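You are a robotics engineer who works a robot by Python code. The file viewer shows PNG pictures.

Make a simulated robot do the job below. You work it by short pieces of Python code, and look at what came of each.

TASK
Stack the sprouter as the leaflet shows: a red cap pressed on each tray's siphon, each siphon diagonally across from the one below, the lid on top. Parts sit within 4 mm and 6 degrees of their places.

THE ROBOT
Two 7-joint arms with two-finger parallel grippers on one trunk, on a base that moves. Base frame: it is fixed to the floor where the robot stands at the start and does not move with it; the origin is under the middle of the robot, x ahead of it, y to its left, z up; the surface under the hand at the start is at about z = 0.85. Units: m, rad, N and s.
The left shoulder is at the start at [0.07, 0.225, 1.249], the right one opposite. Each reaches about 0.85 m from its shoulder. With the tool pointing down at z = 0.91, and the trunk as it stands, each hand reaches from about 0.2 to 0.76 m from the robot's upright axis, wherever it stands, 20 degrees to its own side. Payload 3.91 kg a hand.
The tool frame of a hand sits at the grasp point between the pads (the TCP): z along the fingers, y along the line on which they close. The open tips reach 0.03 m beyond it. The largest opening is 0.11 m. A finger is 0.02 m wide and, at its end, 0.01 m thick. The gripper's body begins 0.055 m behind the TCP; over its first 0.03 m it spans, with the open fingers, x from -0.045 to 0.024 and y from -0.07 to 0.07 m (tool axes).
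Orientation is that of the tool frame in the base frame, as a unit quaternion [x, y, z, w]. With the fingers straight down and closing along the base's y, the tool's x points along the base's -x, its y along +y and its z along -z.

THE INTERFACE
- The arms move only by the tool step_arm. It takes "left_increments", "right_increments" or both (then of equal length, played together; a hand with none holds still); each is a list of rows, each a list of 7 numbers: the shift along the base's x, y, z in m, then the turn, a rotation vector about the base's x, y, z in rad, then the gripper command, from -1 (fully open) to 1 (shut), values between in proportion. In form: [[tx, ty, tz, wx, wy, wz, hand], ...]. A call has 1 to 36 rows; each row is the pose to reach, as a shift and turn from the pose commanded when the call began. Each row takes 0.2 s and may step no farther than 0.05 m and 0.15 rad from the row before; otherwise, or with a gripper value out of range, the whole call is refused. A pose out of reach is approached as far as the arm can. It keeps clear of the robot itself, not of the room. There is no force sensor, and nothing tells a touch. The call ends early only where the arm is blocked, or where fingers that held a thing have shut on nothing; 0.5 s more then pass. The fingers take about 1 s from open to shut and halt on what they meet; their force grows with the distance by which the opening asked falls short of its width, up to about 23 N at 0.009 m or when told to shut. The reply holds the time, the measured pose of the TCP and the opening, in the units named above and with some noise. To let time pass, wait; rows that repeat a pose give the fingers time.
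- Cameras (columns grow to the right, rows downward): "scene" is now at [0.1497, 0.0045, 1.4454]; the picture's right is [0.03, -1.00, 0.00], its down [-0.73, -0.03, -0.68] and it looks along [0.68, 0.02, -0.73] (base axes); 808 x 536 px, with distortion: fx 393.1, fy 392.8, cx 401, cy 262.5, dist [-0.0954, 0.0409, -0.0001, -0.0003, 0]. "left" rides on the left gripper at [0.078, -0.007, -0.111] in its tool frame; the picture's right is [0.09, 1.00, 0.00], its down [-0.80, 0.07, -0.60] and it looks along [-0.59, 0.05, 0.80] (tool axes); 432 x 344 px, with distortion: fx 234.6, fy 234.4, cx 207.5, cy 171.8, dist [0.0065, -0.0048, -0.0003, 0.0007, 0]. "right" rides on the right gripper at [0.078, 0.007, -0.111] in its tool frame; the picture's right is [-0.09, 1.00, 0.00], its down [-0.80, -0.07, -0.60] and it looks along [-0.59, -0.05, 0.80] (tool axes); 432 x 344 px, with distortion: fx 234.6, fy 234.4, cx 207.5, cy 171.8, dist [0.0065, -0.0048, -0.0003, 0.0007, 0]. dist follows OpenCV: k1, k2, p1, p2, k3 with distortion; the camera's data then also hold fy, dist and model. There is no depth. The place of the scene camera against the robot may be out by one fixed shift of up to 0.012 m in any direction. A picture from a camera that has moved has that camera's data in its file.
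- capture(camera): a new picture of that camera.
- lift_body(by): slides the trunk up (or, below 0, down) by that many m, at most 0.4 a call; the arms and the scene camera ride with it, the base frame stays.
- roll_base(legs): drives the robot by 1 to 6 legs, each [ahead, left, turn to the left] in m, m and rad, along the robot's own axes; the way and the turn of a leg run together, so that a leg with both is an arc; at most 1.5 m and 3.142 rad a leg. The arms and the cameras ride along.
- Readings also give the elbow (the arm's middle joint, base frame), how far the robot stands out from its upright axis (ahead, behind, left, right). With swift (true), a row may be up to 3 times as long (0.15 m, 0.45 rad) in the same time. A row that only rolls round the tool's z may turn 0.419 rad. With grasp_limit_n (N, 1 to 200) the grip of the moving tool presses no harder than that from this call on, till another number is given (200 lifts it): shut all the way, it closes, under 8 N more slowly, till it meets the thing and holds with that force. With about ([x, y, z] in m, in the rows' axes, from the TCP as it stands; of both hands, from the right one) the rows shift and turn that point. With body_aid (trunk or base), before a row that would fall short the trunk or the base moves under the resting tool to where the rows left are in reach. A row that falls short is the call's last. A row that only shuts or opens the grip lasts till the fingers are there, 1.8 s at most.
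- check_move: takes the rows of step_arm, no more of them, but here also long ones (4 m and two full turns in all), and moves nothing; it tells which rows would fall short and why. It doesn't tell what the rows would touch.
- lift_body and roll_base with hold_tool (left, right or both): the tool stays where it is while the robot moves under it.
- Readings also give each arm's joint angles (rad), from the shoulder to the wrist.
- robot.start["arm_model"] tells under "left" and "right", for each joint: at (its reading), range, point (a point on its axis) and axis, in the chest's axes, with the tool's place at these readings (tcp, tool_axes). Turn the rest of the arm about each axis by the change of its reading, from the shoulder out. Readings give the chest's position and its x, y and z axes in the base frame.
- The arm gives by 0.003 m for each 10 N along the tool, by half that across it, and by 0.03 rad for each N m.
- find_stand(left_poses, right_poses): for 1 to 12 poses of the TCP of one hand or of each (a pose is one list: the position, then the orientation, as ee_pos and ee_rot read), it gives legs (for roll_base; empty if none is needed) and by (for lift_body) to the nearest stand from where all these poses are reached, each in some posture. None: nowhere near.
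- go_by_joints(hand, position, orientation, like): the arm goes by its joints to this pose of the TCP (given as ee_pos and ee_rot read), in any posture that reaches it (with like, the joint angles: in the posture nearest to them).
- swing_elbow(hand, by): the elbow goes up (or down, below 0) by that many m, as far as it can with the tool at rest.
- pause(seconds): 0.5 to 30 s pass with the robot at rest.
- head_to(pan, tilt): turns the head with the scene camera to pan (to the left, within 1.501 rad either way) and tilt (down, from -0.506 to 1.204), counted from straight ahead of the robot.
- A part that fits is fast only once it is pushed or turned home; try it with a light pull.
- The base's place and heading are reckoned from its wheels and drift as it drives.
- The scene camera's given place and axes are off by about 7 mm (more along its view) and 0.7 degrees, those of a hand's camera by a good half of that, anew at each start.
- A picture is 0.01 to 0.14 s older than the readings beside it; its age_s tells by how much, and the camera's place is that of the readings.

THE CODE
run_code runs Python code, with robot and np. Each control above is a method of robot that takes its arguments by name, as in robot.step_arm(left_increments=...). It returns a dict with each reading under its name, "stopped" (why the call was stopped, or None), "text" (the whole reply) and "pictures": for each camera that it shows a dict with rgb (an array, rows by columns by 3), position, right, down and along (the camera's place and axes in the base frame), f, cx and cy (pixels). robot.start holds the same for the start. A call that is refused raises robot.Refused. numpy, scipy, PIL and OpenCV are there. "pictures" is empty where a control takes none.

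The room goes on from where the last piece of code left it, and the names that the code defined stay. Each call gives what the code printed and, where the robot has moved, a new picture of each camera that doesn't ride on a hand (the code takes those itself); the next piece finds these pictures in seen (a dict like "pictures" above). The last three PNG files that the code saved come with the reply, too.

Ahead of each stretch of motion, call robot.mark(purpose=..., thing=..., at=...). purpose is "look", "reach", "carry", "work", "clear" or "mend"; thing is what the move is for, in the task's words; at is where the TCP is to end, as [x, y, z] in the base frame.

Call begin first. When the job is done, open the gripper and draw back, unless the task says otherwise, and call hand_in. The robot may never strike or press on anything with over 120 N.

Request:
begin()

```text
The code runs in /workdir/runs/start0.
t: 0.0
left_ee_pos: [0.5005, 0.346, 1.1029]
left_ee_rot: [0.0, 1.0, -0.001, -0.002]
left_gripper_width: 0.11
left_joint angles: [2.342, 0.885, -2.295, 1.621, -1.464, 0.452, 2.159]
left_elbow: [0.2258, 0.4472, 1.3825]
right_ee_pos: [0.4879, -0.1444, 1.2011]
right_ee_rot: [0.0, 1.0, -0.001, -0.001]
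right_gripper_width: 0.1101
right_joint angles: [2.443, 0.445, -2.101, 1.625, -1.463, 0.756, 2.578]
right_elbow: [0.2554, -0.3382, 1.4577]
trunk travel left (down, up): [-0.744, 0.196]
robot x, y, heading: [0.0013, -0.0012, -0.0]
stands out: [0.552, 0.265, 0.528, 0.415]
chest position: [0.0046, 0.001, 1.2501]
chest axes: [[1.0, 0.0, -0.0042], [0.0, 1.0, -0.0009], [0.0042, 0.0009, 1.0]]
head pan, tilt: [0.033, 0.817]
at 0 s; pictures: scene
```

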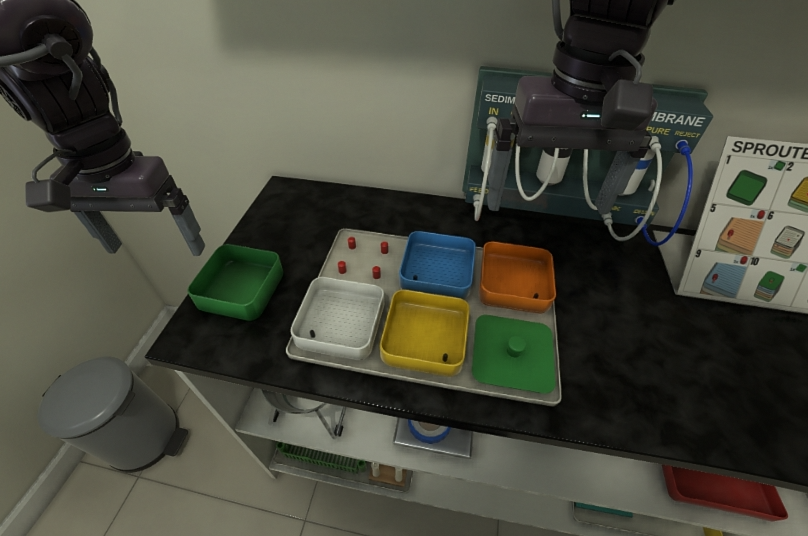

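```python
from PIL import Image
import cv2
def save(p,name,scale=1,crop=None):
    im=Image.fromarray(p['rgb'])
    if crop: im=im.crop(crop)
    if scale!=1: im=im.resize((int(im.width*scale),int(im.height*scale)),Image.LANCZOS)
    im.save(name)
print(robot.start.keys())
S0=robot.start['pictures']['scene']
print({k:v for k,v in S0.items() if k!='rgb'})
print(robot.start['arm_model'])
save(S0,'s0.png',3,(170,200,590,420))
robot.mark(purpose='look',thing='leaflet',at=[0.4879,-0.1444,1.2011])
r=robot.head_to(pan=-0.75,tilt=0.6)
print(r['text'])
L=robot.capture(camera='scene')
print(L.keys())
```

```text
dict_keys(['stopped', 'text', 't', 'left_ee_pos', 'left_ee_rot', 'left_gripper_width', 'left_joint angles', 'left_elbow', 'right_ee_pos', 'right_ee_rot', 'right_gripper_width', 'right_joint angles', 'right_elbow', 'trunk travel left (down, up)', 'robot x, y, heading', 'stands out', 'chest position', 'chest axes', 'head pan, tilt', 'pictures', 'arm_model'])
{'position': array([0.1497, 0.0045, 1.4454]), 'right': array([ 3.390e-02, -9.994e-01,  8.000e-04]), 'down': array([-0.7312, -0.0253, -0.6817]), 'along': array([ 0.6814,  0.0225, -0.7316]), 'f': 393.1, 'cx': 401.0, 'cy': 262.5, 'fy': 392.8, 'dist': array([-0.0954,  0.0409, -0.0001, -0.0003,  0.    ]), 'model': 'radial', 'age_s': 0.082}
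{'left': {'at': [2.3431, 0.88471, -2.29563, 1.62124, -1.46433, 0.45152, 2.15862], 'range': [[-1.15192, 2.96706], [-0.40143, 2.56563], [-2.56563, 2.56563], [0.03491, 2.51327], [-1.46608, 1.46608], [-2.00713, 2.00713], [-3.00197, 3.00197]], 'point': [[0.0648, 0.1539, 0.0006], [0.0648, 0.2239, 0.0007], [0.1055, 0.2935, 0.0407], [0.2179, 0.4464, 0.1327], [0.4712, 0.3153, 0.1159], [0.4898, 0.3426, 0.0486], [0.4902, 0.3427, -0.0064]], 'axis': [[0.0, -1.0, -0.0009], [-0.7007, -0.0006, 0.7134], [-0.4519, -0.7734, -0.4446], [0.1585, 0.4208, -0.8932], [-0.4956, -0.7485, -0.4406], [-0.8323, 0.5543, -0.0055], [-0.0072, -0.0009, 1.0]], 'slides': [False, False, False, False, False, False, False], 'tcp': [0.4912, 0.3428, -0.1414], 'tool_axes': [[-1.0, -0.0002, -0.0072], [-0.0002, 1.0, 0.0009], [0.0072, 0.0009, -1.0]]}, 'right': {'at': [2.44346, 0.44541, -2.1005, 1.62473, -1.46189, 0.75608, 2.57872], 'range': [[-1.15192, 2.96706], [-0.40143, 2.56563], [-2.56563, 2.56563], [0.03491, 2.51327], [-1.46608, 1.46608], [-2.00713, 2.00713], [-3.00197, 3.00197]], 'point': [[0.0648, -0.1561, 0.0003], [0.0648, -0.2261, 0.0003], [0.1167, -0.2649, 0.0627], [0.2505, -0.34, 0.2075], [0.432, -0.1195, 0.2002], [0.4759, -0.1469, 0.146], [0.4764, -0.1468, 0.091]], 'axis': [[0.0, -1.0, -0.0009], [0.7687, 0.0006, -0.6396], [0.5772, -0.4314, 0.6933], [-0.5241, 0.4554, 0.7197], [0.6102, -0.3887, 0.6903], [0.5336, 0.8457, 0.0046], [0.0074, 0.0008, -1.0]], 'slides': [False, False, False, False, False, False, False], 'tcp': [0.4774, -0.1467, -0.044], 'tool_axes': [[-1.0, 0.0, -0.0074], [0.0, 1.0, 0.0008], [0.0074, 0.0008, -1.0]]}}
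t: 1.5
left_ee_pos: [0.5005, 0.3459, 1.1029]
left_ee_rot: [0.0, 1.0, -0.001, -0.002]
left_gripper_width: 0.11
left_joint angles: [2.342, 0.885, -2.295, 1.62, -1.464, 0.452, 2.157]
left_elbow: [0.2258, 0.4472, 1.3825]
right_ee_pos: [0.4879, -0.1444, 1.2011]
right_ee_rot: [0.0, 1.0, -0.001, -0.001]
right_gripper_width: 0.1101
right_joint angles: [2.443, 0.443, -2.101, 1.623, -1.463, 0.757, 2.578]
right_elbow: [0.2559, -0.3362, 1.4541]
trunk travel left (down, up): [-0.744, 0.196]
robot x, y, heading: [0.0013, -0.0012, -0.0]
stands out: [0.552, 0.265, 0.528, 0.415]
chest position: [0.0046, 0.001, 1.2501]
chest axes: [[1.0, 0.0, -0.0042], [0.0, 1.0, -0.0009], [0.0042, 0.0009, 1.0]]
head pan, tilt: [-0.752, 0.602]
dict_keys(['stopped', 'text', 'taken', 'pictures'])
at 2 s; pictures: scene, s0.png
```

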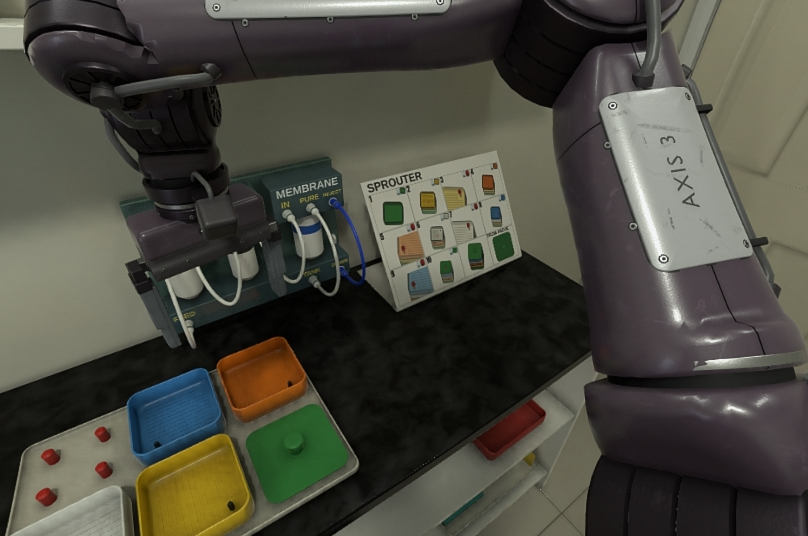

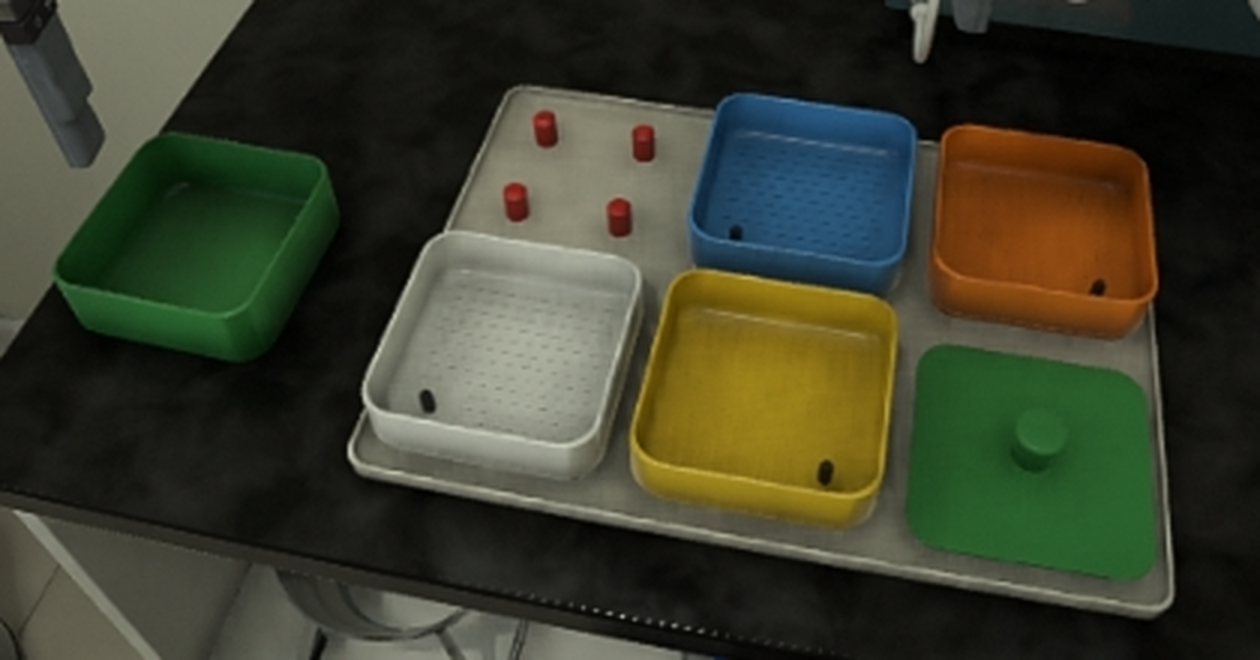

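```python
S1=L['pictures']['scene']
def avg(cam,n=8):
    ps=[robot.capture(camera=cam)['pictures'][cam] for i in range(n)]
    p=dict(ps[-1]); p['rgb']=np.mean([q['rgb'].astype(float) for q in ps],0).round().astype(np.uint8)
    for k in ['position','right','down','along']: p[k]=np.mean([q[k] for q in ps],0)
    return p
S1=avg('scene')
save(S1,'leaf.png',7,(355,140,535,320))
R0=avg('right',2);L0=avg('left',2)
save(R0,'r0.png',2);save(L0,'l0.png',2)
```

```text
at 2 s; pictures: leaf.png, r0.png, l0.png
```

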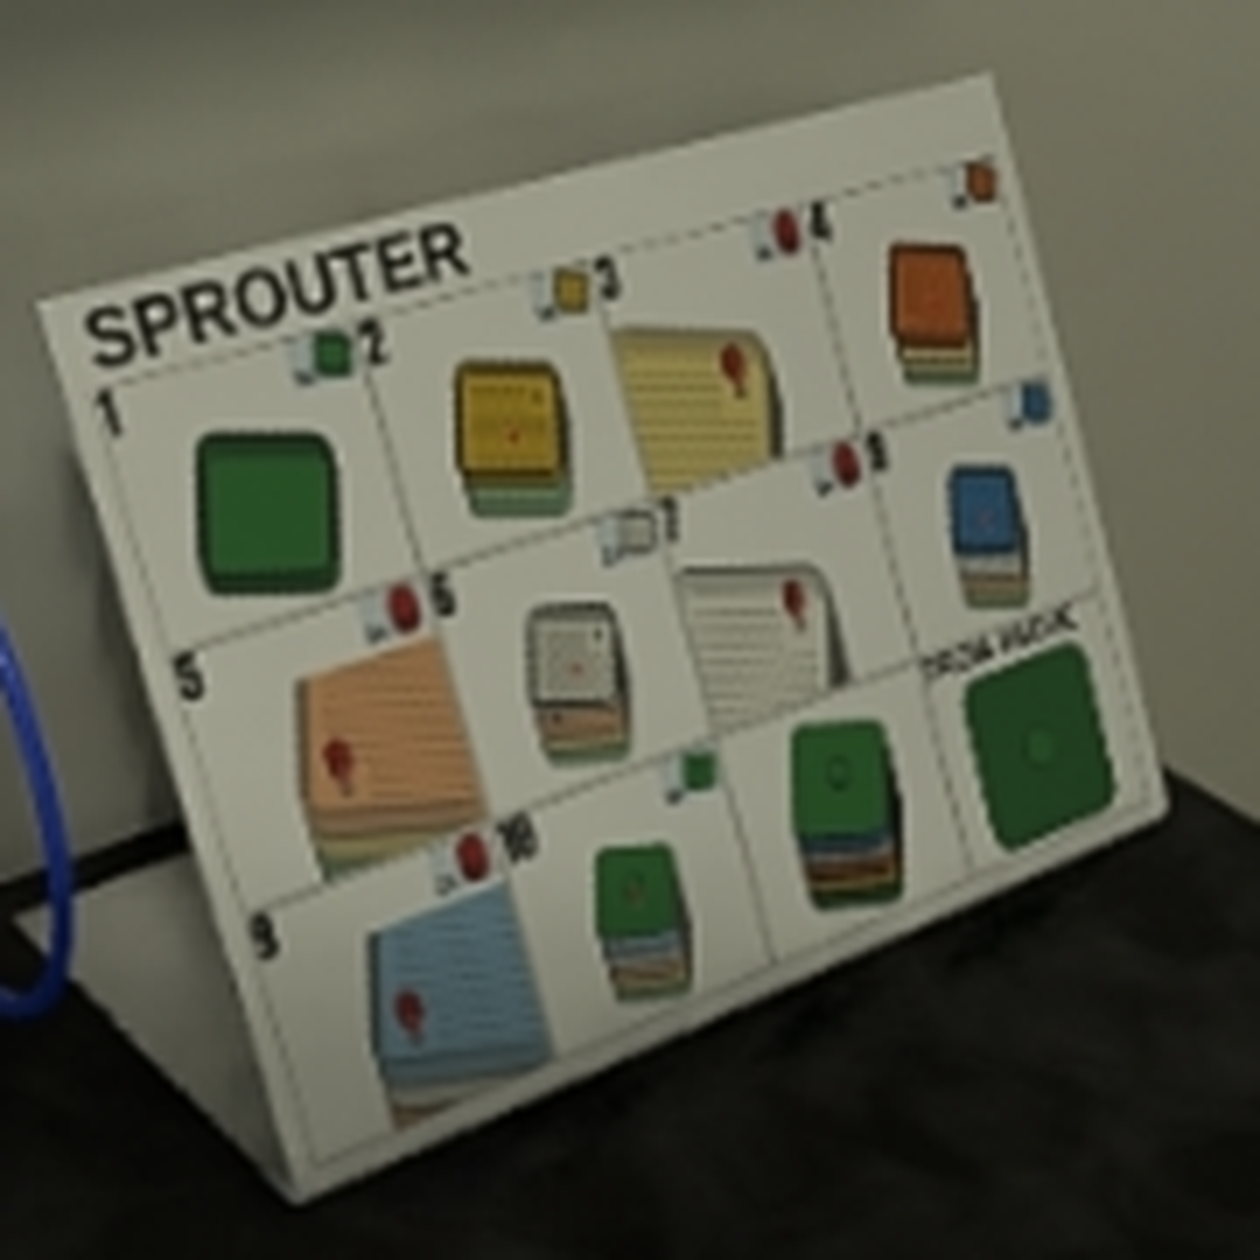

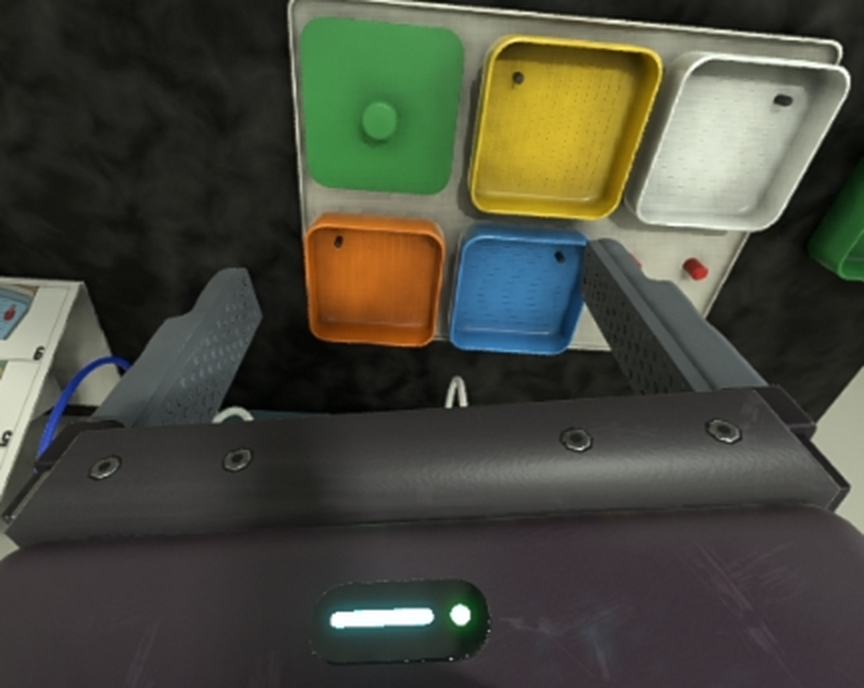

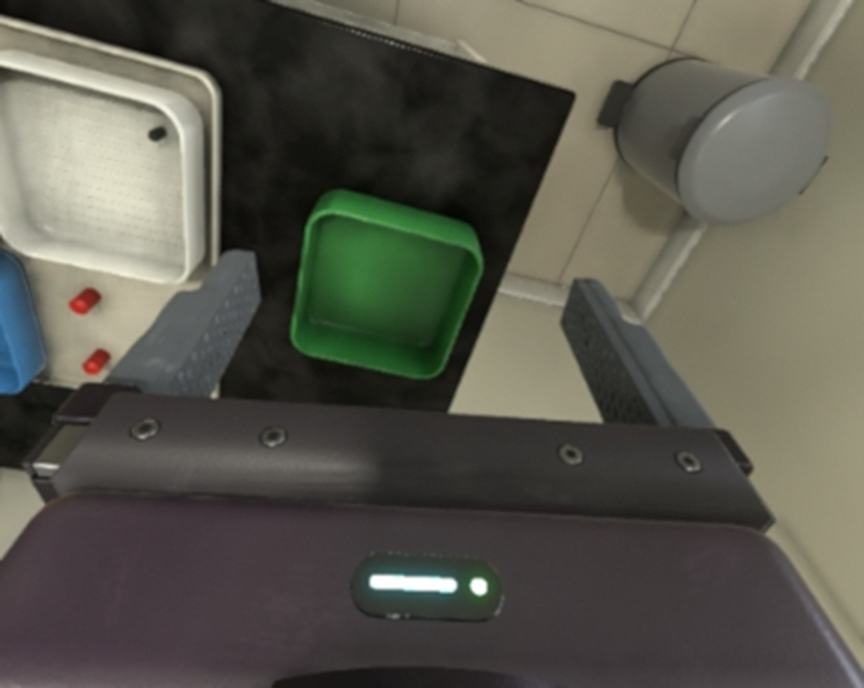

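```python
src=np.float32([[38,298],[990,70],[1172,812],[298,1208]])/7+np.float32([355,140])-0.5
H=cv2.getPerspectiveTransform(src,np.float32([[0,0],[1400,0],[1400,1000],[0,1000]]))
Image.fromarray(cv2.warpPerspective(S1['rgb'],H,(1400,1000),flags=cv2.INTER_CUBIC)).save('leafw.png')
robot.mark(purpose='look',thing='sprouter parts',at=[0.5005,0.346,1.1029])
r=robot.head_to(pan=0.25,tilt=0.95)
S2=avg('scene')
print({k:v for k,v in S2.items() if k!='rgb'})
from scipy.spatial.transform import Rotation as Rot
from scipy.optimize import least_squares
np.set_printoptions(precision=4,suppress=True,linewidth=160)
def Kof(p): return np.array([[p['f'],0,p['cx']],[0,p.get('fy',p['f']),p['cy']],[0,0,1.]])
def Rof(p):
    M=np.array([p['right'],p['down'],p['along']]).T
    u,s,v=np.linalg.svd(M); return u@v
def proj(p,X):
    X=np.atleast_2d(X); c=(X-p['position'])@Rof(p)
    x=c[:,0]/c[:,2];y=c[:,1]/c[:,2];k1,k2,p1,p2,k3=p['dist'];r2=x*x+y*y
    d=1+k1*r2+k2*r2*r2
    xd=x*d+2*p1*x*y+p2*(r2+2*x*x); yd=y*d+p1*(r2+2*y*y)+2*p2*x*y
    return np.stack([p['f']*xd+p['cx'],p['fy']*yd+p['cy']],1)
def ray(p,uv):
    n=cv2.undistortPoints(np.array(uv,float).reshape(-1,1,2),Kof(p),np.array(p['dist'],float)).reshape(-1,2)
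    d=np.c_[n,np.ones(len(n))]@Rof(p).T
    return d/np.linalg.norm(d,axis=1,keepdims=True)
def onz(p,uv,z):
    d=ray(p,uv); t=(z-p['position'][2])/d[:,2]
    return p['position']+d*t[:,None]
def tri(obs):
    A=np.zeros((3,3));b=np.zeros(3)
    for p,uv in obs:
        d=ray(p,uv)[0];M=np.eye(3)-np.outer(d,d);A+=M;b+=M@p['position']
    X=np.linalg.solve(A,b)
    return X,[ (proj(p,X)[0]-uv).round(1) for p,uv in obs]
print({k:v for k,v in L0.items() if k!='rgb'})
print({k:v for k,v in R0.items() if k!='rgb'})
save(S2,'s2.png',3,(230,150,650,390))
```

```text
{'position': array([0.1379, 0.0223, 1.4336]), 'right': array([ 2.486e-01, -9.686e-01, -2.000e-04]), 'down': array([-0.7897, -0.2026, -0.579 ]), 'along': array([ 0.5608,  0.1441, -0.8153]), 'f': 393.1, 'cx': 401.0, 'cy': 262.5, 'fy': 392.8, 'dist': array([-0.0954,  0.0409, -0.0001, -0.0003,  0.    ]), 'model': 'radial', 'age_s': 0.08}
{'position': array([0.422 , 0.3395, 1.2158]), 'right': array([-0.0884,  0.9961, -0.0015]), 'down': array([0.802 , 0.072 , 0.5929]), 'along': array([ 0.5907,  0.0512, -0.8053]), 'f': 234.6, 'cx': 207.5, 'cy': 171.8, 'fy': 234.4, 'dist': array([ 0.0065, -0.0048, -0.0003,  0.0007,  0.    ]), 'model': 'radial', 'age_s': 0.094}
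{'position': array([ 0.4082, -0.1384,  1.3126]), 'right': array([ 0.0887,  0.996 , -0.0035]), 'down': array([ 0.8028, -0.0694,  0.5922]), 'along': array([ 0.5896, -0.0552, -0.8058]), 'f': 234.6, 'cx': 207.5, 'cy': 171.8, 'fy': 234.4, 'dist': array([ 0.0065, -0.0048, -0.0003,  0.0007,  0.    ]), 'model': 'radial', 'age_s': 0.08}
at 3 s; pictures: scene, leafw.png, s2.png
```

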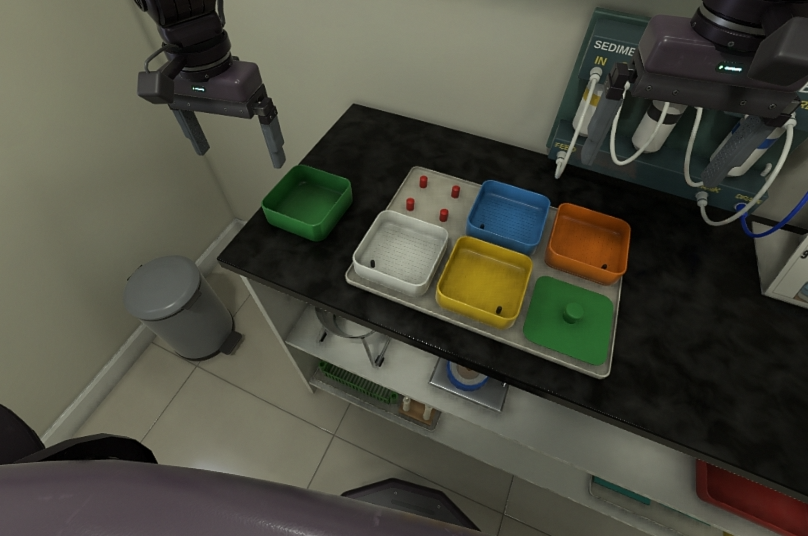

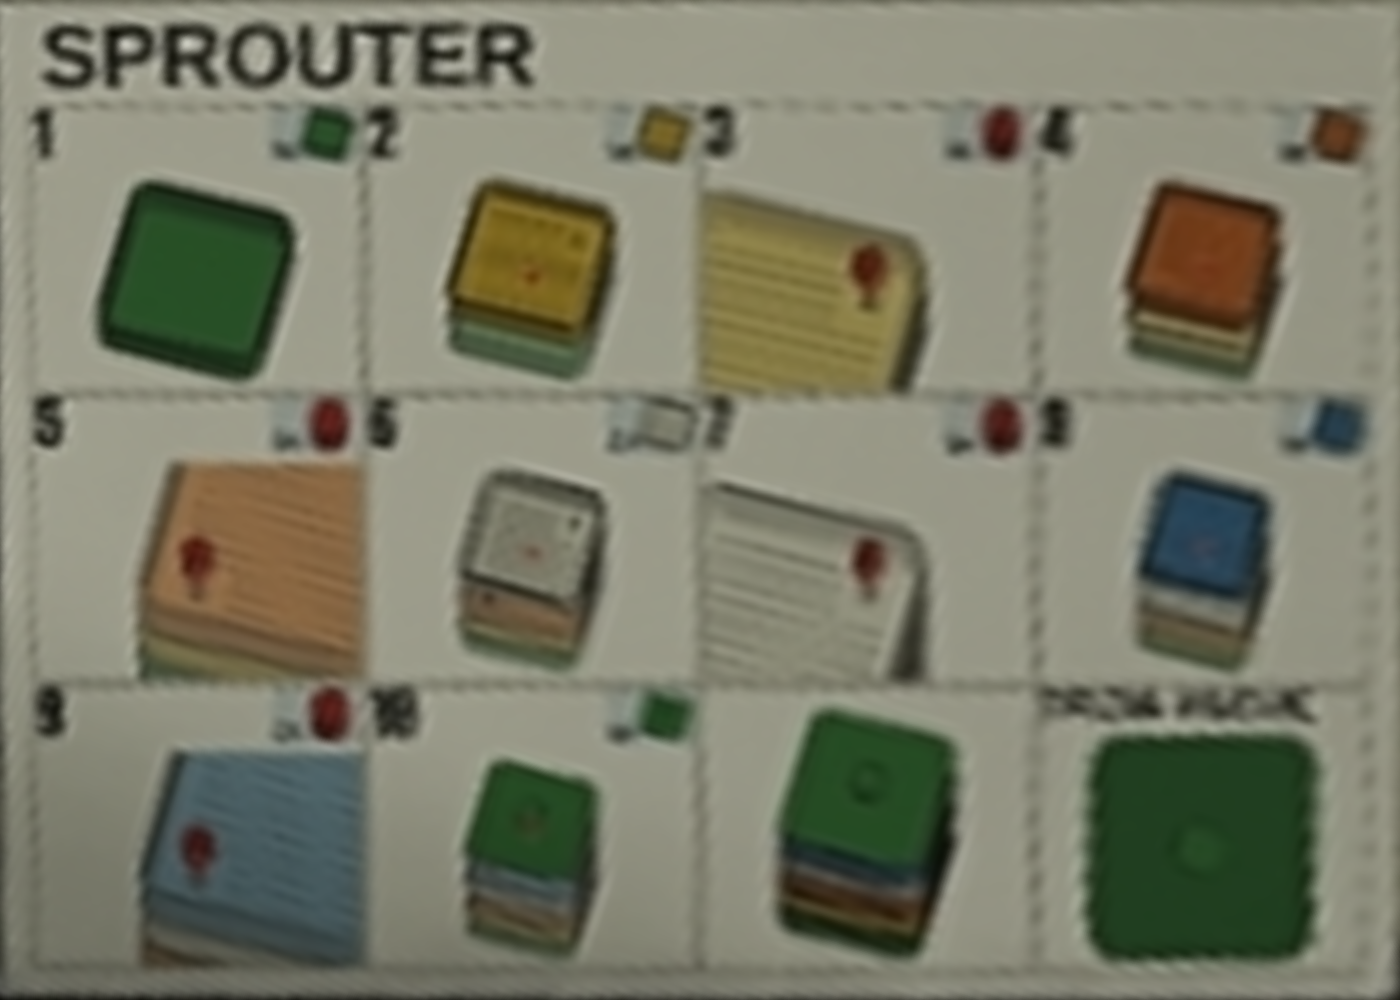

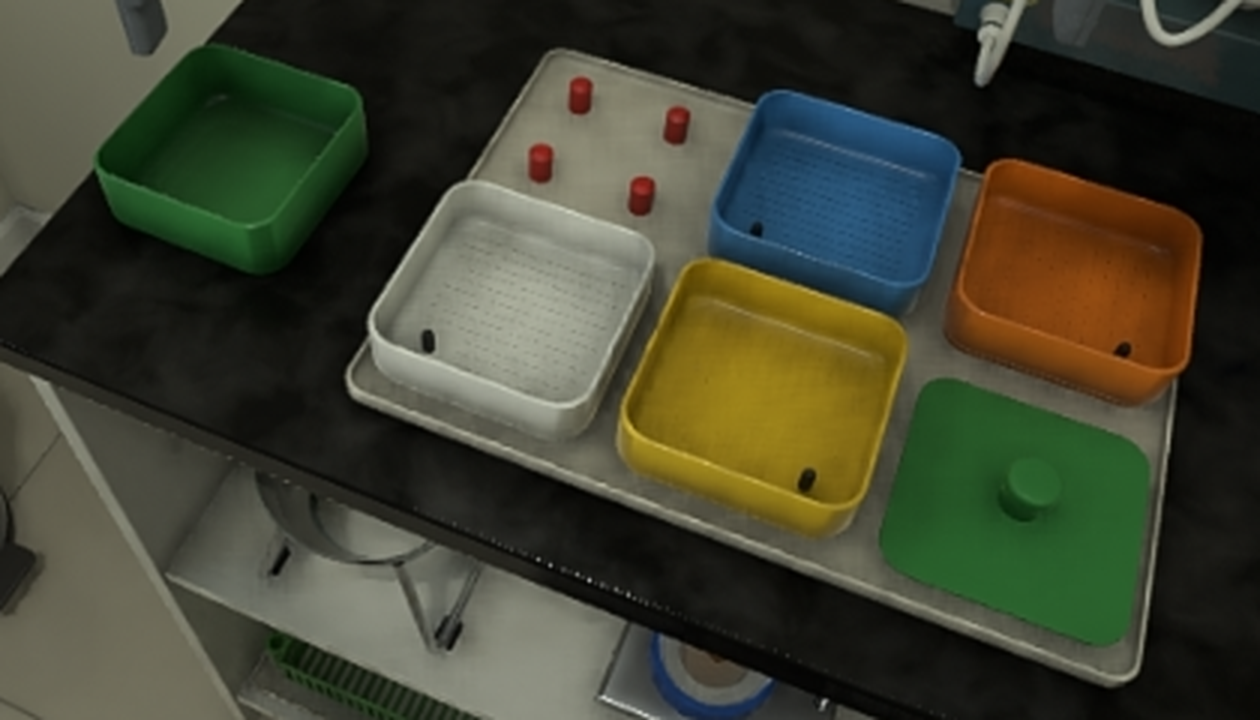

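```python
def s2(u,v): return np.array([230+(u+.5)/3-.5,150+(v+.5)/3-.5])
def h2(u,v): return np.array([(u+.5)/2-.5,(v+.5)/2-.5])
print('wsiph top',tri([(S2,s2(427,333)),(L0,h2(152,136)),(R0,h2(788,100))]))
print('wsiph top LR',tri([(L0,h2(152,136)),(R0,h2(788,100))]))
print('wsiph bot',tri([(S2,s2(429,349)),(L0,h2(162,131)),(R0,h2(778,100))]))
print('ysiph top',tri([(S2,s2(809,472)),(R0,h2(519,77))]))
print('knob',tri([(S2,s2(1035,481)),(R0,h2(379,120))]))
print('cap nl',tri([(S2,s2(540,151)),(L0,h2(78,307)),(R0,h2(701,271))]))
print('cap fl',tri([(S2,s2(581,85)),(L0,h2(90,367))]))
print('table corner',tri([(S2,np.array([218,260])),(L0,h2(575,93))]))
def ortho(p,z,xr=(0.3,0.8),yr=(-0.3,0.5),res=0.0006):
    xs=np.arange(xr[1],xr[0],-res);ys=np.arange(yr[1],yr[0],-res)
    Y,X=np.meshgrid(ys,xs);uv=proj(p,np.c_[X.ravel(),Y.ravel(),np.full(X.size,z)]).astype(np.float32)
    return cv2.remap(p['rgb'],uv[:,0].reshape(X.shape),uv[:,1].reshape(X.shape),cv2.INTER_CUBIC)
def grid(im,xr=(0.3,0.8),yr=(-0.3,0.5),res=0.0006,st=0.05):
    im=im.copy()
    for x in np.arange(np.ceil(xr[0]/st)*st,xr[1],st):
        r=int(round((xr[1]-x)/res));cv2.line(im,(0,r),(im.shape[1],r),(120,120,255),1);cv2.putText(im,'%.2f'%x,(0,r-2),0,0.45,(255,255,0),1)
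    for y in np.arange(np.ceil(yr[0]/st)*st,yr[1],st):
        c=int(round((yr[1]-y)/res));cv2.line(im,(c,0),(c,im.shape[0]),(120,120,255),1);cv2.putText(im,'%.2f'%y,(c+2,12),0,0.45,(255,255,0),1)
    return im
for n,p in [('a',S2),('b',R0),('c',L0)]: Image.fromarray(grid(ortho(p,0.897))).save(n+'.png')
```

```text
wsiph top (array([0.5096, 0.1677, 0.8751]), [array([1.3, 2. ]), array([-0.2, -2.6]), array([1.7, 3.7])])
wsiph top LR (array([0.509 , 0.166 , 0.8719]), [array([-0.6, -3.7]), array([-0.5,  3. ])])
wsiph bot (array([0.5103, 0.168 , 0.8601]), [array([1. , 1.3]), array([-0., -2.]), array([1.2, 2.5])])
ysiph top (array([ 0.4683, -0.0582,  0.8825]), [array([2. , 2.1]), array([2.3, 1.6])])
knob (array([ 0.4868, -0.1739,  0.8933]), [array([1.8, 1.3]), array([1.9, 0.9])])
cap nl (array([0.628 , 0.1157, 0.9232]), [array([8.8, 1.1]), array([5.4, 1.9]), array([ 7.5, -2.8])])
cap fl (array([0.6651, 0.1163, 0.9444]), [array([-0.1,  0.5]), array([-0.2,  0.6])])
table corner (array([0.4633, 0.4567, 0.8477]), [array([ 1.7, -0.5]), array([ 2.1, -1.6])])
at 3 s; pictures: a.png, b.png, c.png
```

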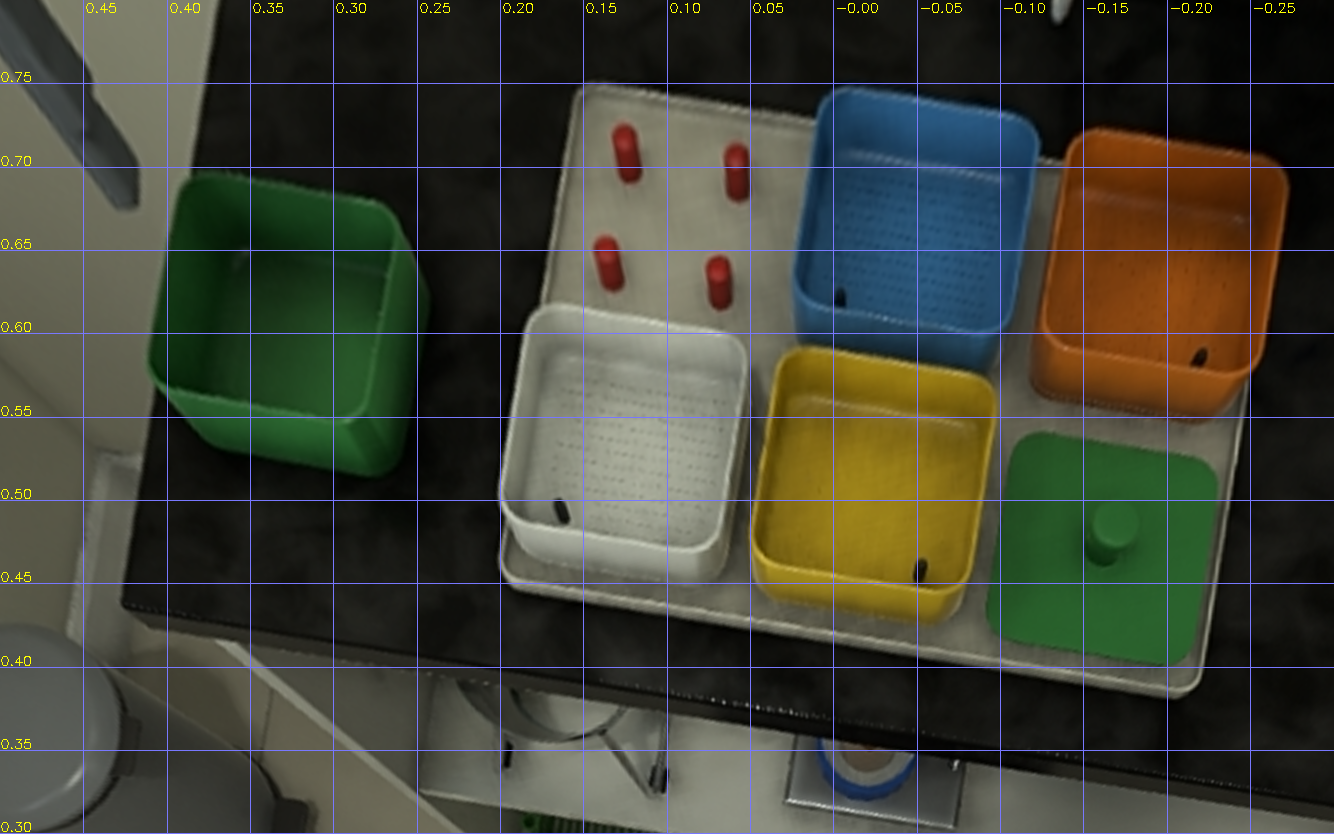

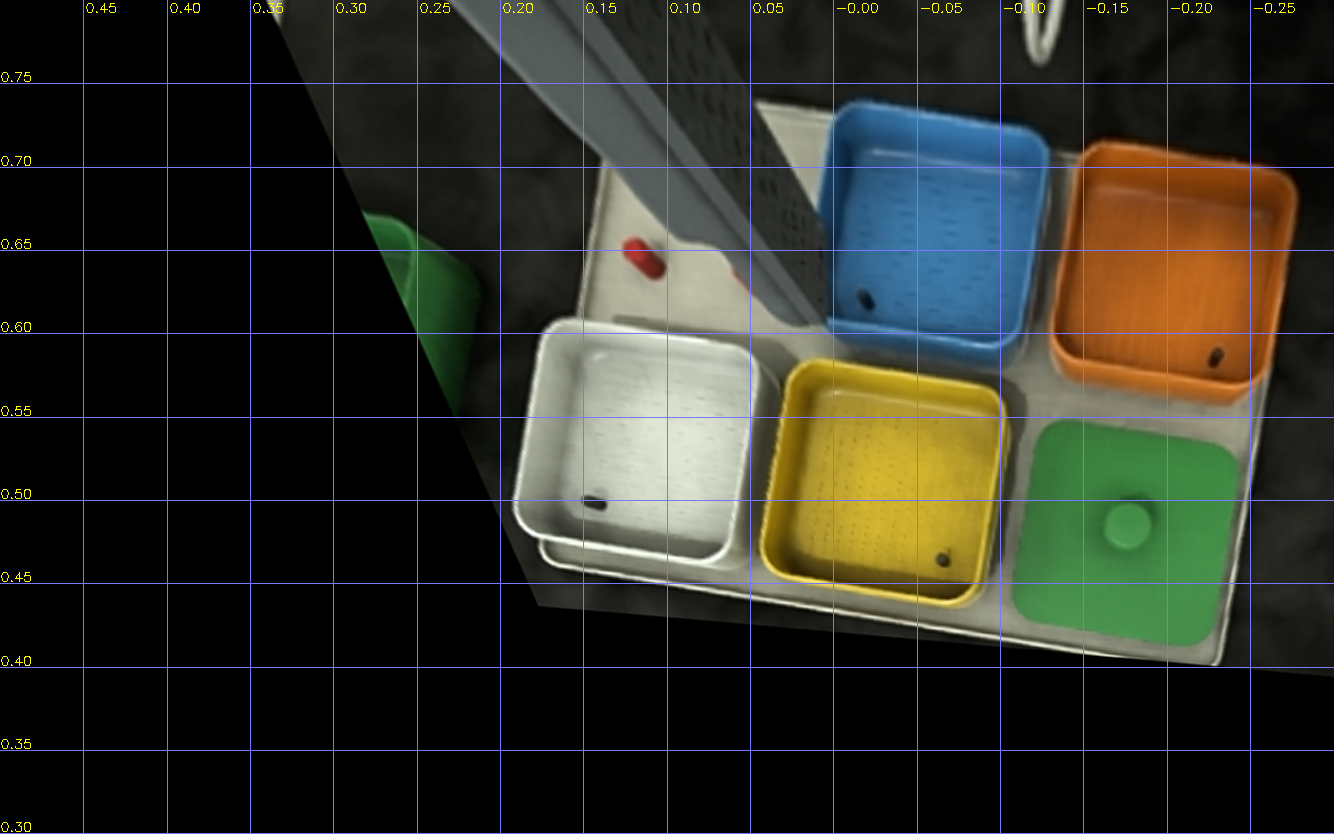

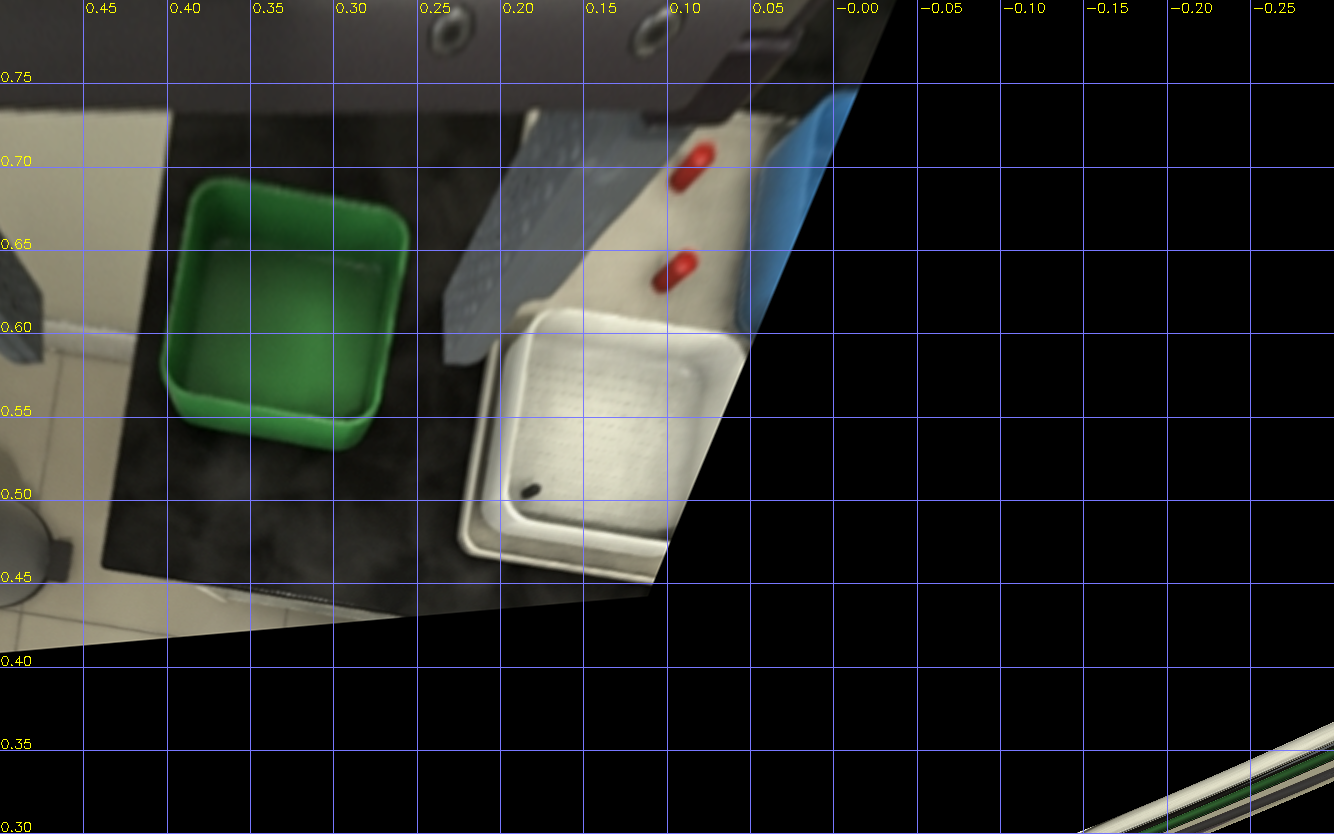

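```python
AM=robot.start['arm_model']
def fk(q,hand='left'):
    m=AM[hand];R=np.eye(3);t=np.zeros(3);pts=[]
    for i in range(7):
        p=np.array(m['point'][i]);a=np.array(m['axis'][i]);a=a/np.linalg.norm(a)
        pts.append(R@p+t)
        Ri=Rot.from_rotvec(a*(q[i]-m['at'][i])).as_matrix()
        t=t+R@(p-Ri@p);R=R@Ri
    return R@np.array(m['tcp'])+t,R@np.array(m['tool_axes']).T,pts
RD=np.diag([-1.,1,-1])
def Ryaw(d): return Rot.from_euler('z',d,degrees=True).as_matrix()@RD
def quat(d): return list(Rot.from_matrix(Ryaw(d)).as_quat())
def ik(P,yaw,stand,q0=None,hand='left',dz=0):
    Rb=Rot.from_euler('z',stand[2],degrees=True).as_matrix()
    Pc=Rb.T@(np.array(P)-[stand[0],stand[1],0])-[0.008,0.003,1.246+dz];Rc=Rb.T@Ryaw(yaw)
    rg=np.array(AM[hand]['range'])
    if q0 is None:
        q0=np.array(AM[hand]['at']);q0[6]+=np.radians(yaw-stand[2])*(1 if hand=='left' else -1)
    q0=np.clip(q0,rg[:,0]+.01,rg[:,1]-.01)
    def f(q):
        p,R,_=fk(q,hand);return np.r_[(p-Pc)*10,Rot.from_matrix(R@Rc.T).as_rotvec()*3,(q-q0)*0.01]
    s=least_squares(f,q0,bounds=(rg[:,0],rg[:,1]))
    return s.x,np.linalg.norm(s.fun[:6])/10,Rb@(fk(s.x,hand)[2][3]+[0.008,0.003,1.246+dz])+[stand[0],stand[1],0]
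T=-8.5
poses={'yel':([0.45,-0.017,0.905],T-90),'yelP':([0.608,0.262,0.95],T),'cap':([0.73,0.127,0.895],T),'cap2':([0.72,0.058,0.895],T),'capP':([0.65,0.283,0.94],T),
'or':([0.58,-0.193,0.905],T-90),'orR':([0.635,-0.27,0.905],T),'orP':([0.628,0.394,0.99],T-180),'orP2':([0.552,0.338,0.99],T-90),'wh':([0.55,0.188,0.905],T),'whP':([0.608,0.262,1.03],T-180),'bl':([0.68,0.012,0.905],T),'blP':([0.628,0.394,1.12],T),'lid':([0.487,-0.178,0.9],T-45),'lidP':([0.618,0.328,1.15],T-45)}
for stand in [(0.09,-0.013,T),(0.083,-0.06,T)]:
    print(stand)
    for k,(P,y) in poses.items():
        q,e,el=ik(P,y,stand);print(k,q.round(2),round(e,4),el.round(2))
print(robot.find_stand(left_poses=[list(P)+quat(y) for k,(P,y) in poses.items() if k not in('orR','orP2','capP')])['text'])
print(onz(S2,[[400,479],[345,492],[445,494],[478,530]],0.25), onz(S2,[[218,260],[600,405],[800,490]],0.85), onz(S2,[[313,392]],0))
save(S2,'a.png',6,(120,30,320,190))
```

```text
(0.09, -0.013, -8.5)
yel [ 1.76  0.33 -2.04  2.02 -1.13 -0.01  1.65] 0.0 [0.49 0.24 1.29]
yelP [ 2.08  0.99 -2.38  1.75 -1.16  0.2   2.26] 0.0 [0.39 0.42 1.32]
cap [ 1.7   0.37 -2.26  1.04 -1.06  0.42  2.31] 0.0 [0.49 0.25 1.27]
cap2 [ 1.68  0.24 -2.22  1.   -1.08  0.42  2.41] 0.0 [0.5  0.21 1.27]
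capP [ 2.    0.91 -2.38  1.54 -1.12  0.28  2.15] 0.0 [0.41 0.4  1.32]
or [ 1.65 -0.3  -2.07  0.93 -1.18  0.37  1.28] 0.0 [0.46 0.06 1.26]
orR [ 1.56 -0.4  -2.02  0.63 -1.17  0.34  2.7 ] 0.0547 [0.44 0.03 1.24]
orP [ 2.24  1.13 -2.5   1.49 -1.29  0.3  -1.3 ] 0.0 [0.35 0.45 1.32]
orP2 [ 2.35  1.35 -2.43  1.89 -1.43  0.12  0.48] 0.0 [0.3  0.48 1.29]
wh [ 1.95  0.91 -2.33  1.96 -1.07  0.05  2.54] 0.0 [0.41 0.4  1.31]
whP [ 2.26  1.   -2.34  1.77 -1.34  0.31 -0.9 ] 0.0 [0.37 0.42 1.35]
bl [ 1.71  0.23 -2.15  1.17 -1.11  0.33  2.55] 0.0 [0.49 0.21 1.28]
blP [ 2.51  1.01 -2.57  1.43 -1.47  0.45  1.78] 0.0215 [0.34 0.43 1.37]
lid [ 1.66 -0.17 -1.96  1.38 -1.18  0.17  2.35] 0.0 [0.47 0.09 1.27]
lidP [ 2.61  0.91 -2.57  1.59 -1.47  0.55  1.2 ] 0.0148 [0.34 0.41 1.4 ]
(0.083, -0.06, -8.5)
yel [ 1.79  0.48 -2.1   2.11 -1.1  -0.04  1.56] 0.0 [0.47 0.24 1.3 ]
yelP [ 2.11  1.06 -2.43  1.68 -1.17  0.22  2.12] 0.0 [0.37 0.38 1.32]
cap [ 1.71  0.44 -2.29  1.03 -1.05  0.44  2.23] 0.0 [0.48 0.23 1.27]
cap2 [ 1.69  0.33 -2.24  1.03 -1.07  0.42  2.34] 0.0 [0.49 0.19 1.27]
capP [ 2.02  0.96 -2.43  1.45 -1.12  0.31  2.03] 0.0 [0.39 0.36 1.31]
or [ 1.67 -0.12 -2.04  1.13 -1.17  0.29  1.29] 0.0 [0.47 0.06 1.27]
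orR [ 1.63 -0.4  -2.25  0.66 -1.07  0.56  2.78] 0.0274 [ 0.44 -0.02  1.25]
orP [ 2.24  1.13 -2.55  1.34 -1.28  0.35 -1.44] 0.0 [0.35 0.4  1.32]
orP2 [ 2.4   1.4  -2.48  1.77 -1.47  0.1   0.31] 0.0 [0.28 0.44 1.28]
wh [ 2.    1.02 -2.4   1.93 -1.07  0.06  2.39] 0.0 [0.38 0.38 1.3 ]
whP [ 2.29  1.07 -2.4   1.69 -1.37  0.31 -1.05] 0.0 [0.35 0.39 1.34]
bl [ 1.73  0.34 -2.17  1.23 -1.1   0.33  2.49] 0.0 [0.48 0.19 1.28]
blP [ 2.45  1.03 -2.57  1.27 -1.47  0.44  1.63] 0.0299 [0.34 0.39 1.36]
lid [ 1.68 -0.01 -1.98  1.55 -1.17  0.12  2.35] 0.0 [0.48 0.09 1.27]
lidP [ 2.56  0.96 -2.57  1.47 -1.47  0.5   1.06] 0.0328 [0.34 0.37 1.39]
legs: [[0.075, -0.075, 0.0], [0.0, 0.0, -0.262]]
by: -0.1
[[ 0.2549  0.0553  0.25  ]
 [ 0.1869  0.1892  0.25  ]
 [ 0.2487 -0.07    0.25  ]
 [ 0.1874 -0.1683  0.25  ]] [[ 0.46    0.4574  0.85  ]
 [ 0.361  -0.2258  0.85  ]
 [ 0.3099 -0.4851  0.85  ]] [[0.4791 0.4433 0.    ]]
at 3 s; pictures: scene, a.png
```

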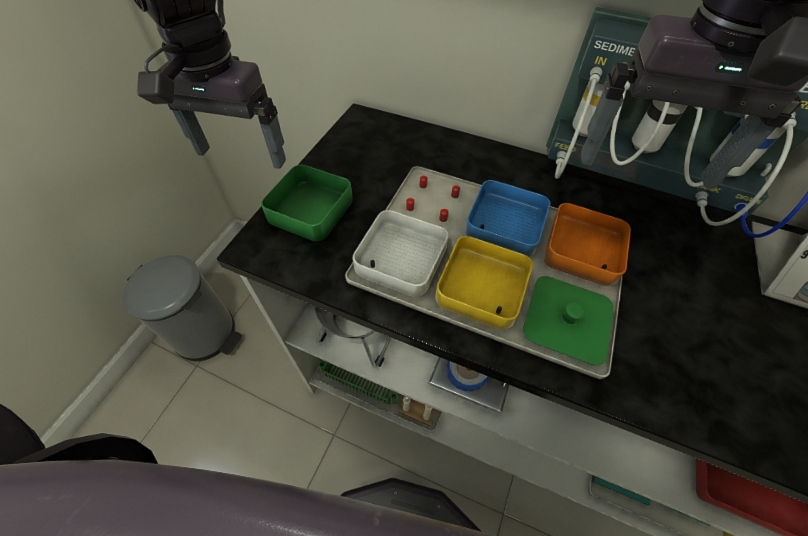

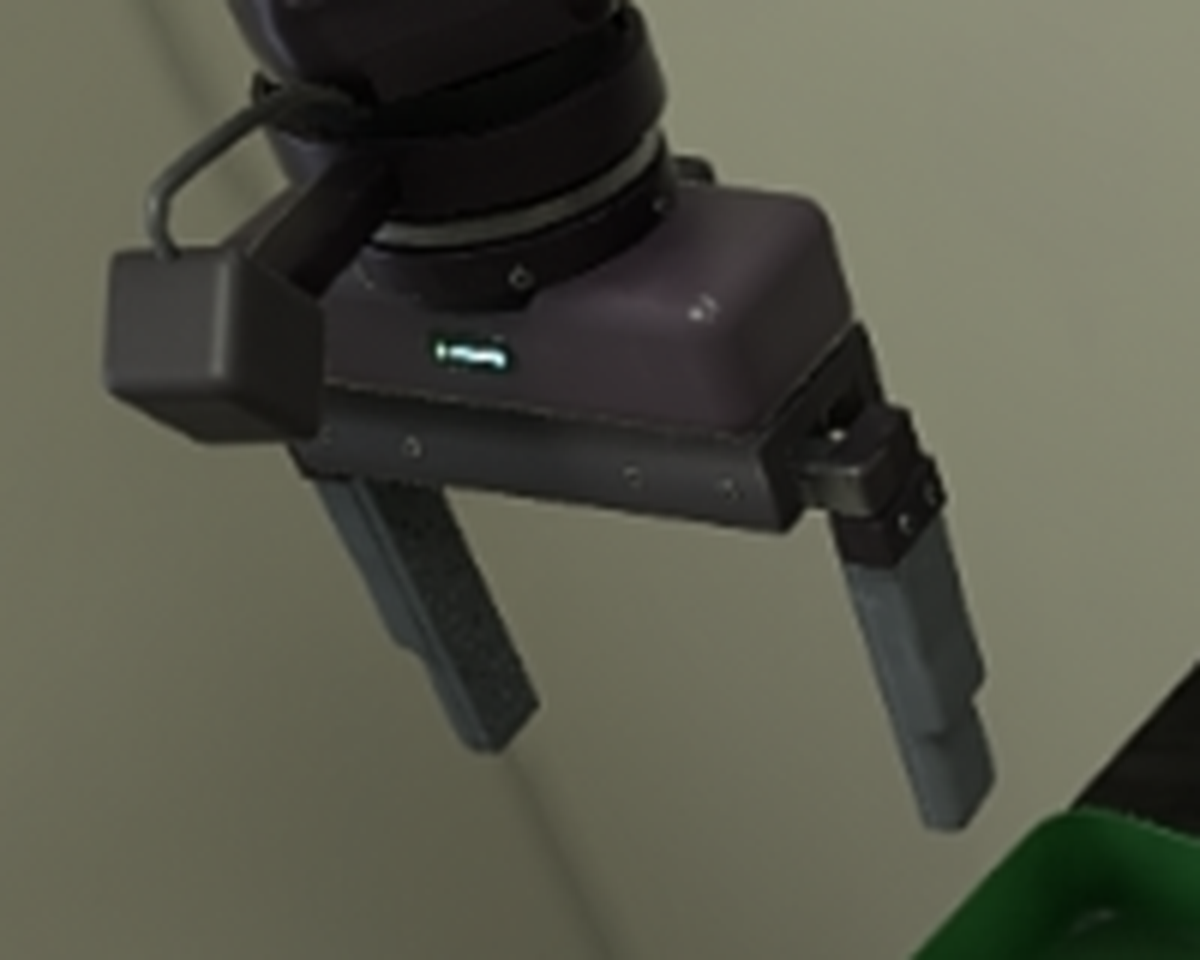

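```python
poses.pop('orR');poses.pop('orP2')
for stand,dz in [((0.088,-0.035,T),0.07),((0.088,-0.035,-15),0.07),((0.088,-0.035,-15),0.1)]:
    print(stand,dz)
    for k,(P,y) in poses.items():
        q,e,el=ik(P,y,stand,dz=dz);print(k,q.round(2),round(e,4),el.round(2))
print(robot.check_move(right_increments=[[-0.12,-0.2,-0.05,0,0,0,-1]])['text'])
print(robot.check_move(right_increments=[[-0.1,-0.2,-0.12,0,0,0,-1]])['text'])
# filter board: nearest hoses
print(tri([(S2,s2(984,84)),(R0,h2(457,377))]))
print(tri([(S2,np.array([762,237.])),(R0,h2(110,360))]))
```

```text
(0.088, -0.035, -8.5) 0.07
yel [ 1.6   0.36 -2.13  1.94 -1.04 -0.16  1.52] 0.0 [0.49 0.23 1.31]
yelP [ 1.91  0.98 -2.42  1.65 -1.    0.15  2.2 ] 0.0 [0.4  0.39 1.36]
cap [ 1.55  0.35 -2.29  0.9  -0.95  0.41  2.27] 0.0 [0.49 0.22 1.3 ]
cap2 [ 1.53  0.22 -2.26  0.88 -0.98  0.39  2.36] 0.0 [0.49 0.19 1.29]
capP [ 1.83  0.9  -2.4   1.43 -0.97  0.25  2.11] 0.0 [0.42 0.37 1.35]
or [ 1.5  -0.27 -2.13  0.89 -1.1   0.28  1.24] 0.0 [0.46 0.04 1.29]
orP [ 2.06  1.12 -2.54  1.4  -1.1   0.29 -1.32] 0.0 [0.36 0.42 1.37]
wh [ 1.78  0.9  -2.38  1.84 -0.92 -0.03  2.44] 0.0 [0.42 0.37 1.34]
whP [ 2.12  1.03 -2.4   1.73 -1.19  0.22 -0.95] 0.0 [0.38 0.4  1.39]
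bl [ 1.57  0.23 -2.19  1.08 -1.01  0.28  2.5 ] 0.0 [0.49 0.19 1.31]
blP [ 2.37  1.12 -2.51  1.41 -1.44  0.35  1.72] 0.0 [0.34 0.42 1.41]
lid [ 1.51 -0.13 -2.04  1.34 -1.11  0.05  2.28] 0.0 [0.48 0.08 1.29]
lidP [ 2.45  1.06 -2.49  1.59 -1.47  0.39  1.14] 0.0 [0.34 0.41 1.43]
(0.088, -0.035, -15) 0.07
yel [ 1.62  0.49 -2.19  2.03 -1.01 -0.2   1.58] 0.0 [0.51 0.22 1.32]
yelP [ 2.03  1.19 -2.52  1.73 -1.04  0.09  2.17] 0.0 [0.4  0.4  1.36]
cap [ 1.6   0.56 -2.31  1.08 -0.92  0.34  2.31] 0.0 [0.51 0.24 1.31]
cap2 [ 1.58  0.44 -2.26  1.07 -0.95  0.32  2.42] 0.0 [0.52 0.2  1.31]
capP [ 1.94  1.09 -2.5   1.52 -0.98  0.2   2.1 ] 0.0 [0.42 0.38 1.36]
or [ 1.53 -0.07 -2.1   1.08 -1.08  0.21  1.33] 0.0 [0.49 0.05 1.3 ]
orP [ 2.21  1.36 -2.57  1.44 -1.22  0.17 -1.41] 0.0 [0.36 0.43 1.35]
wh [ 1.86  1.08 -2.49  1.92 -0.91 -0.08  2.43] 0.0 [0.43 0.38 1.35]
whP [ 2.25  1.26 -2.48  1.8  -1.29  0.14 -0.99] 0.0 [0.38 0.41 1.37]
bl [ 1.61  0.42 -2.22  1.25 -0.98  0.23  2.57] 0.0 [0.52 0.2  1.32]
blP [ 2.45  1.28 -2.57  1.38 -1.47  0.25  1.68] 0.0327 [0.36 0.42 1.38]
lid [ 1.53  0.01 -2.05  1.47 -1.08  0.02  2.36] 0.0 [0.5  0.07 1.3 ]
lidP [ 2.52  1.2  -2.57  1.58 -1.47  0.3   1.14] 0.0398 [0.37 0.41 1.4 ]
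(0.088, -0.035, -15) 0.1
yel [ 1.55  0.47 -2.21  1.96 -0.97 -0.25  1.53] 0.0 [0.51 0.21 1.33]
yelP [ 1.93  1.15 -2.52  1.69 -0.94  0.08  2.18] 0.0 [0.41 0.39 1.38]
cap [ 1.52  0.52 -2.31  1.01 -0.87  0.34  2.31] 0.0 [0.51 0.23 1.32]
cap2 [ 1.51  0.4  -2.27  1.   -0.91  0.32  2.41] 0.0 [0.52 0.19 1.32]
capP [ 1.84  1.06 -2.5   1.48 -0.9   0.19  2.11] 0.0 [0.43 0.37 1.37]
or [ 1.46 -0.1  -2.13  1.01 -1.04  0.19  1.3 ] 0.0 [0.49 0.04 1.31]
orP [ 2.1   1.33 -2.57  1.42 -1.11  0.19 -1.38] 0.0 [0.37 0.42 1.37]
wh [ 1.76  1.04 -2.48  1.85 -0.83 -0.09  2.42] 0.0 [0.44 0.37 1.36]
whP [ 2.18  1.24 -2.5   1.78 -1.19  0.11 -0.98] 0.0 [0.38 0.41 1.4 ]
bl [ 1.54  0.39 -2.22  1.18 -0.94  0.22  2.55] 0.0 [0.52 0.19 1.33]
blP [ 2.45  1.33 -2.57  1.42 -1.47  0.2   1.69] 0.0146 [0.35 0.43 1.4 ]
lid [ 1.47 -0.01 -2.08  1.4  -1.05 -0.02  2.33] 0.0 [0.5  0.07 1.31]
lidP [ 2.5   1.25 -2.57  1.61 -1.47  0.25  1.14] 0.0232 [0.36 0.42 1.42]
right hand would fall short: row 1 (row 1: joint 3, 5 at its end (1 is at the shoulder); short by 0.042 m and 0.0 rad; another posture of the arm reaches the last pose; with body_aid the robot looks for a place from which the rows are in reach)
right hand would fall short: row 1 (row 1: joint 3, 5 at its end (1 is at the shoulder); short by 0.006 m and 0.0 rad; another posture of the arm reaches the last pose; with body_aid the robot looks for a place from which the rows are in reach)
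(array([ 0.7215, -0.1231,  0.9499]), [array([0.8, 1.5]), array([1.1, 1.1])])
(array([ 0.658 , -0.4534,  0.9625]), [array([ 0.2, -0. ]), array([ 0.2, -0. ])])
at 3 s; pictures: scene
```

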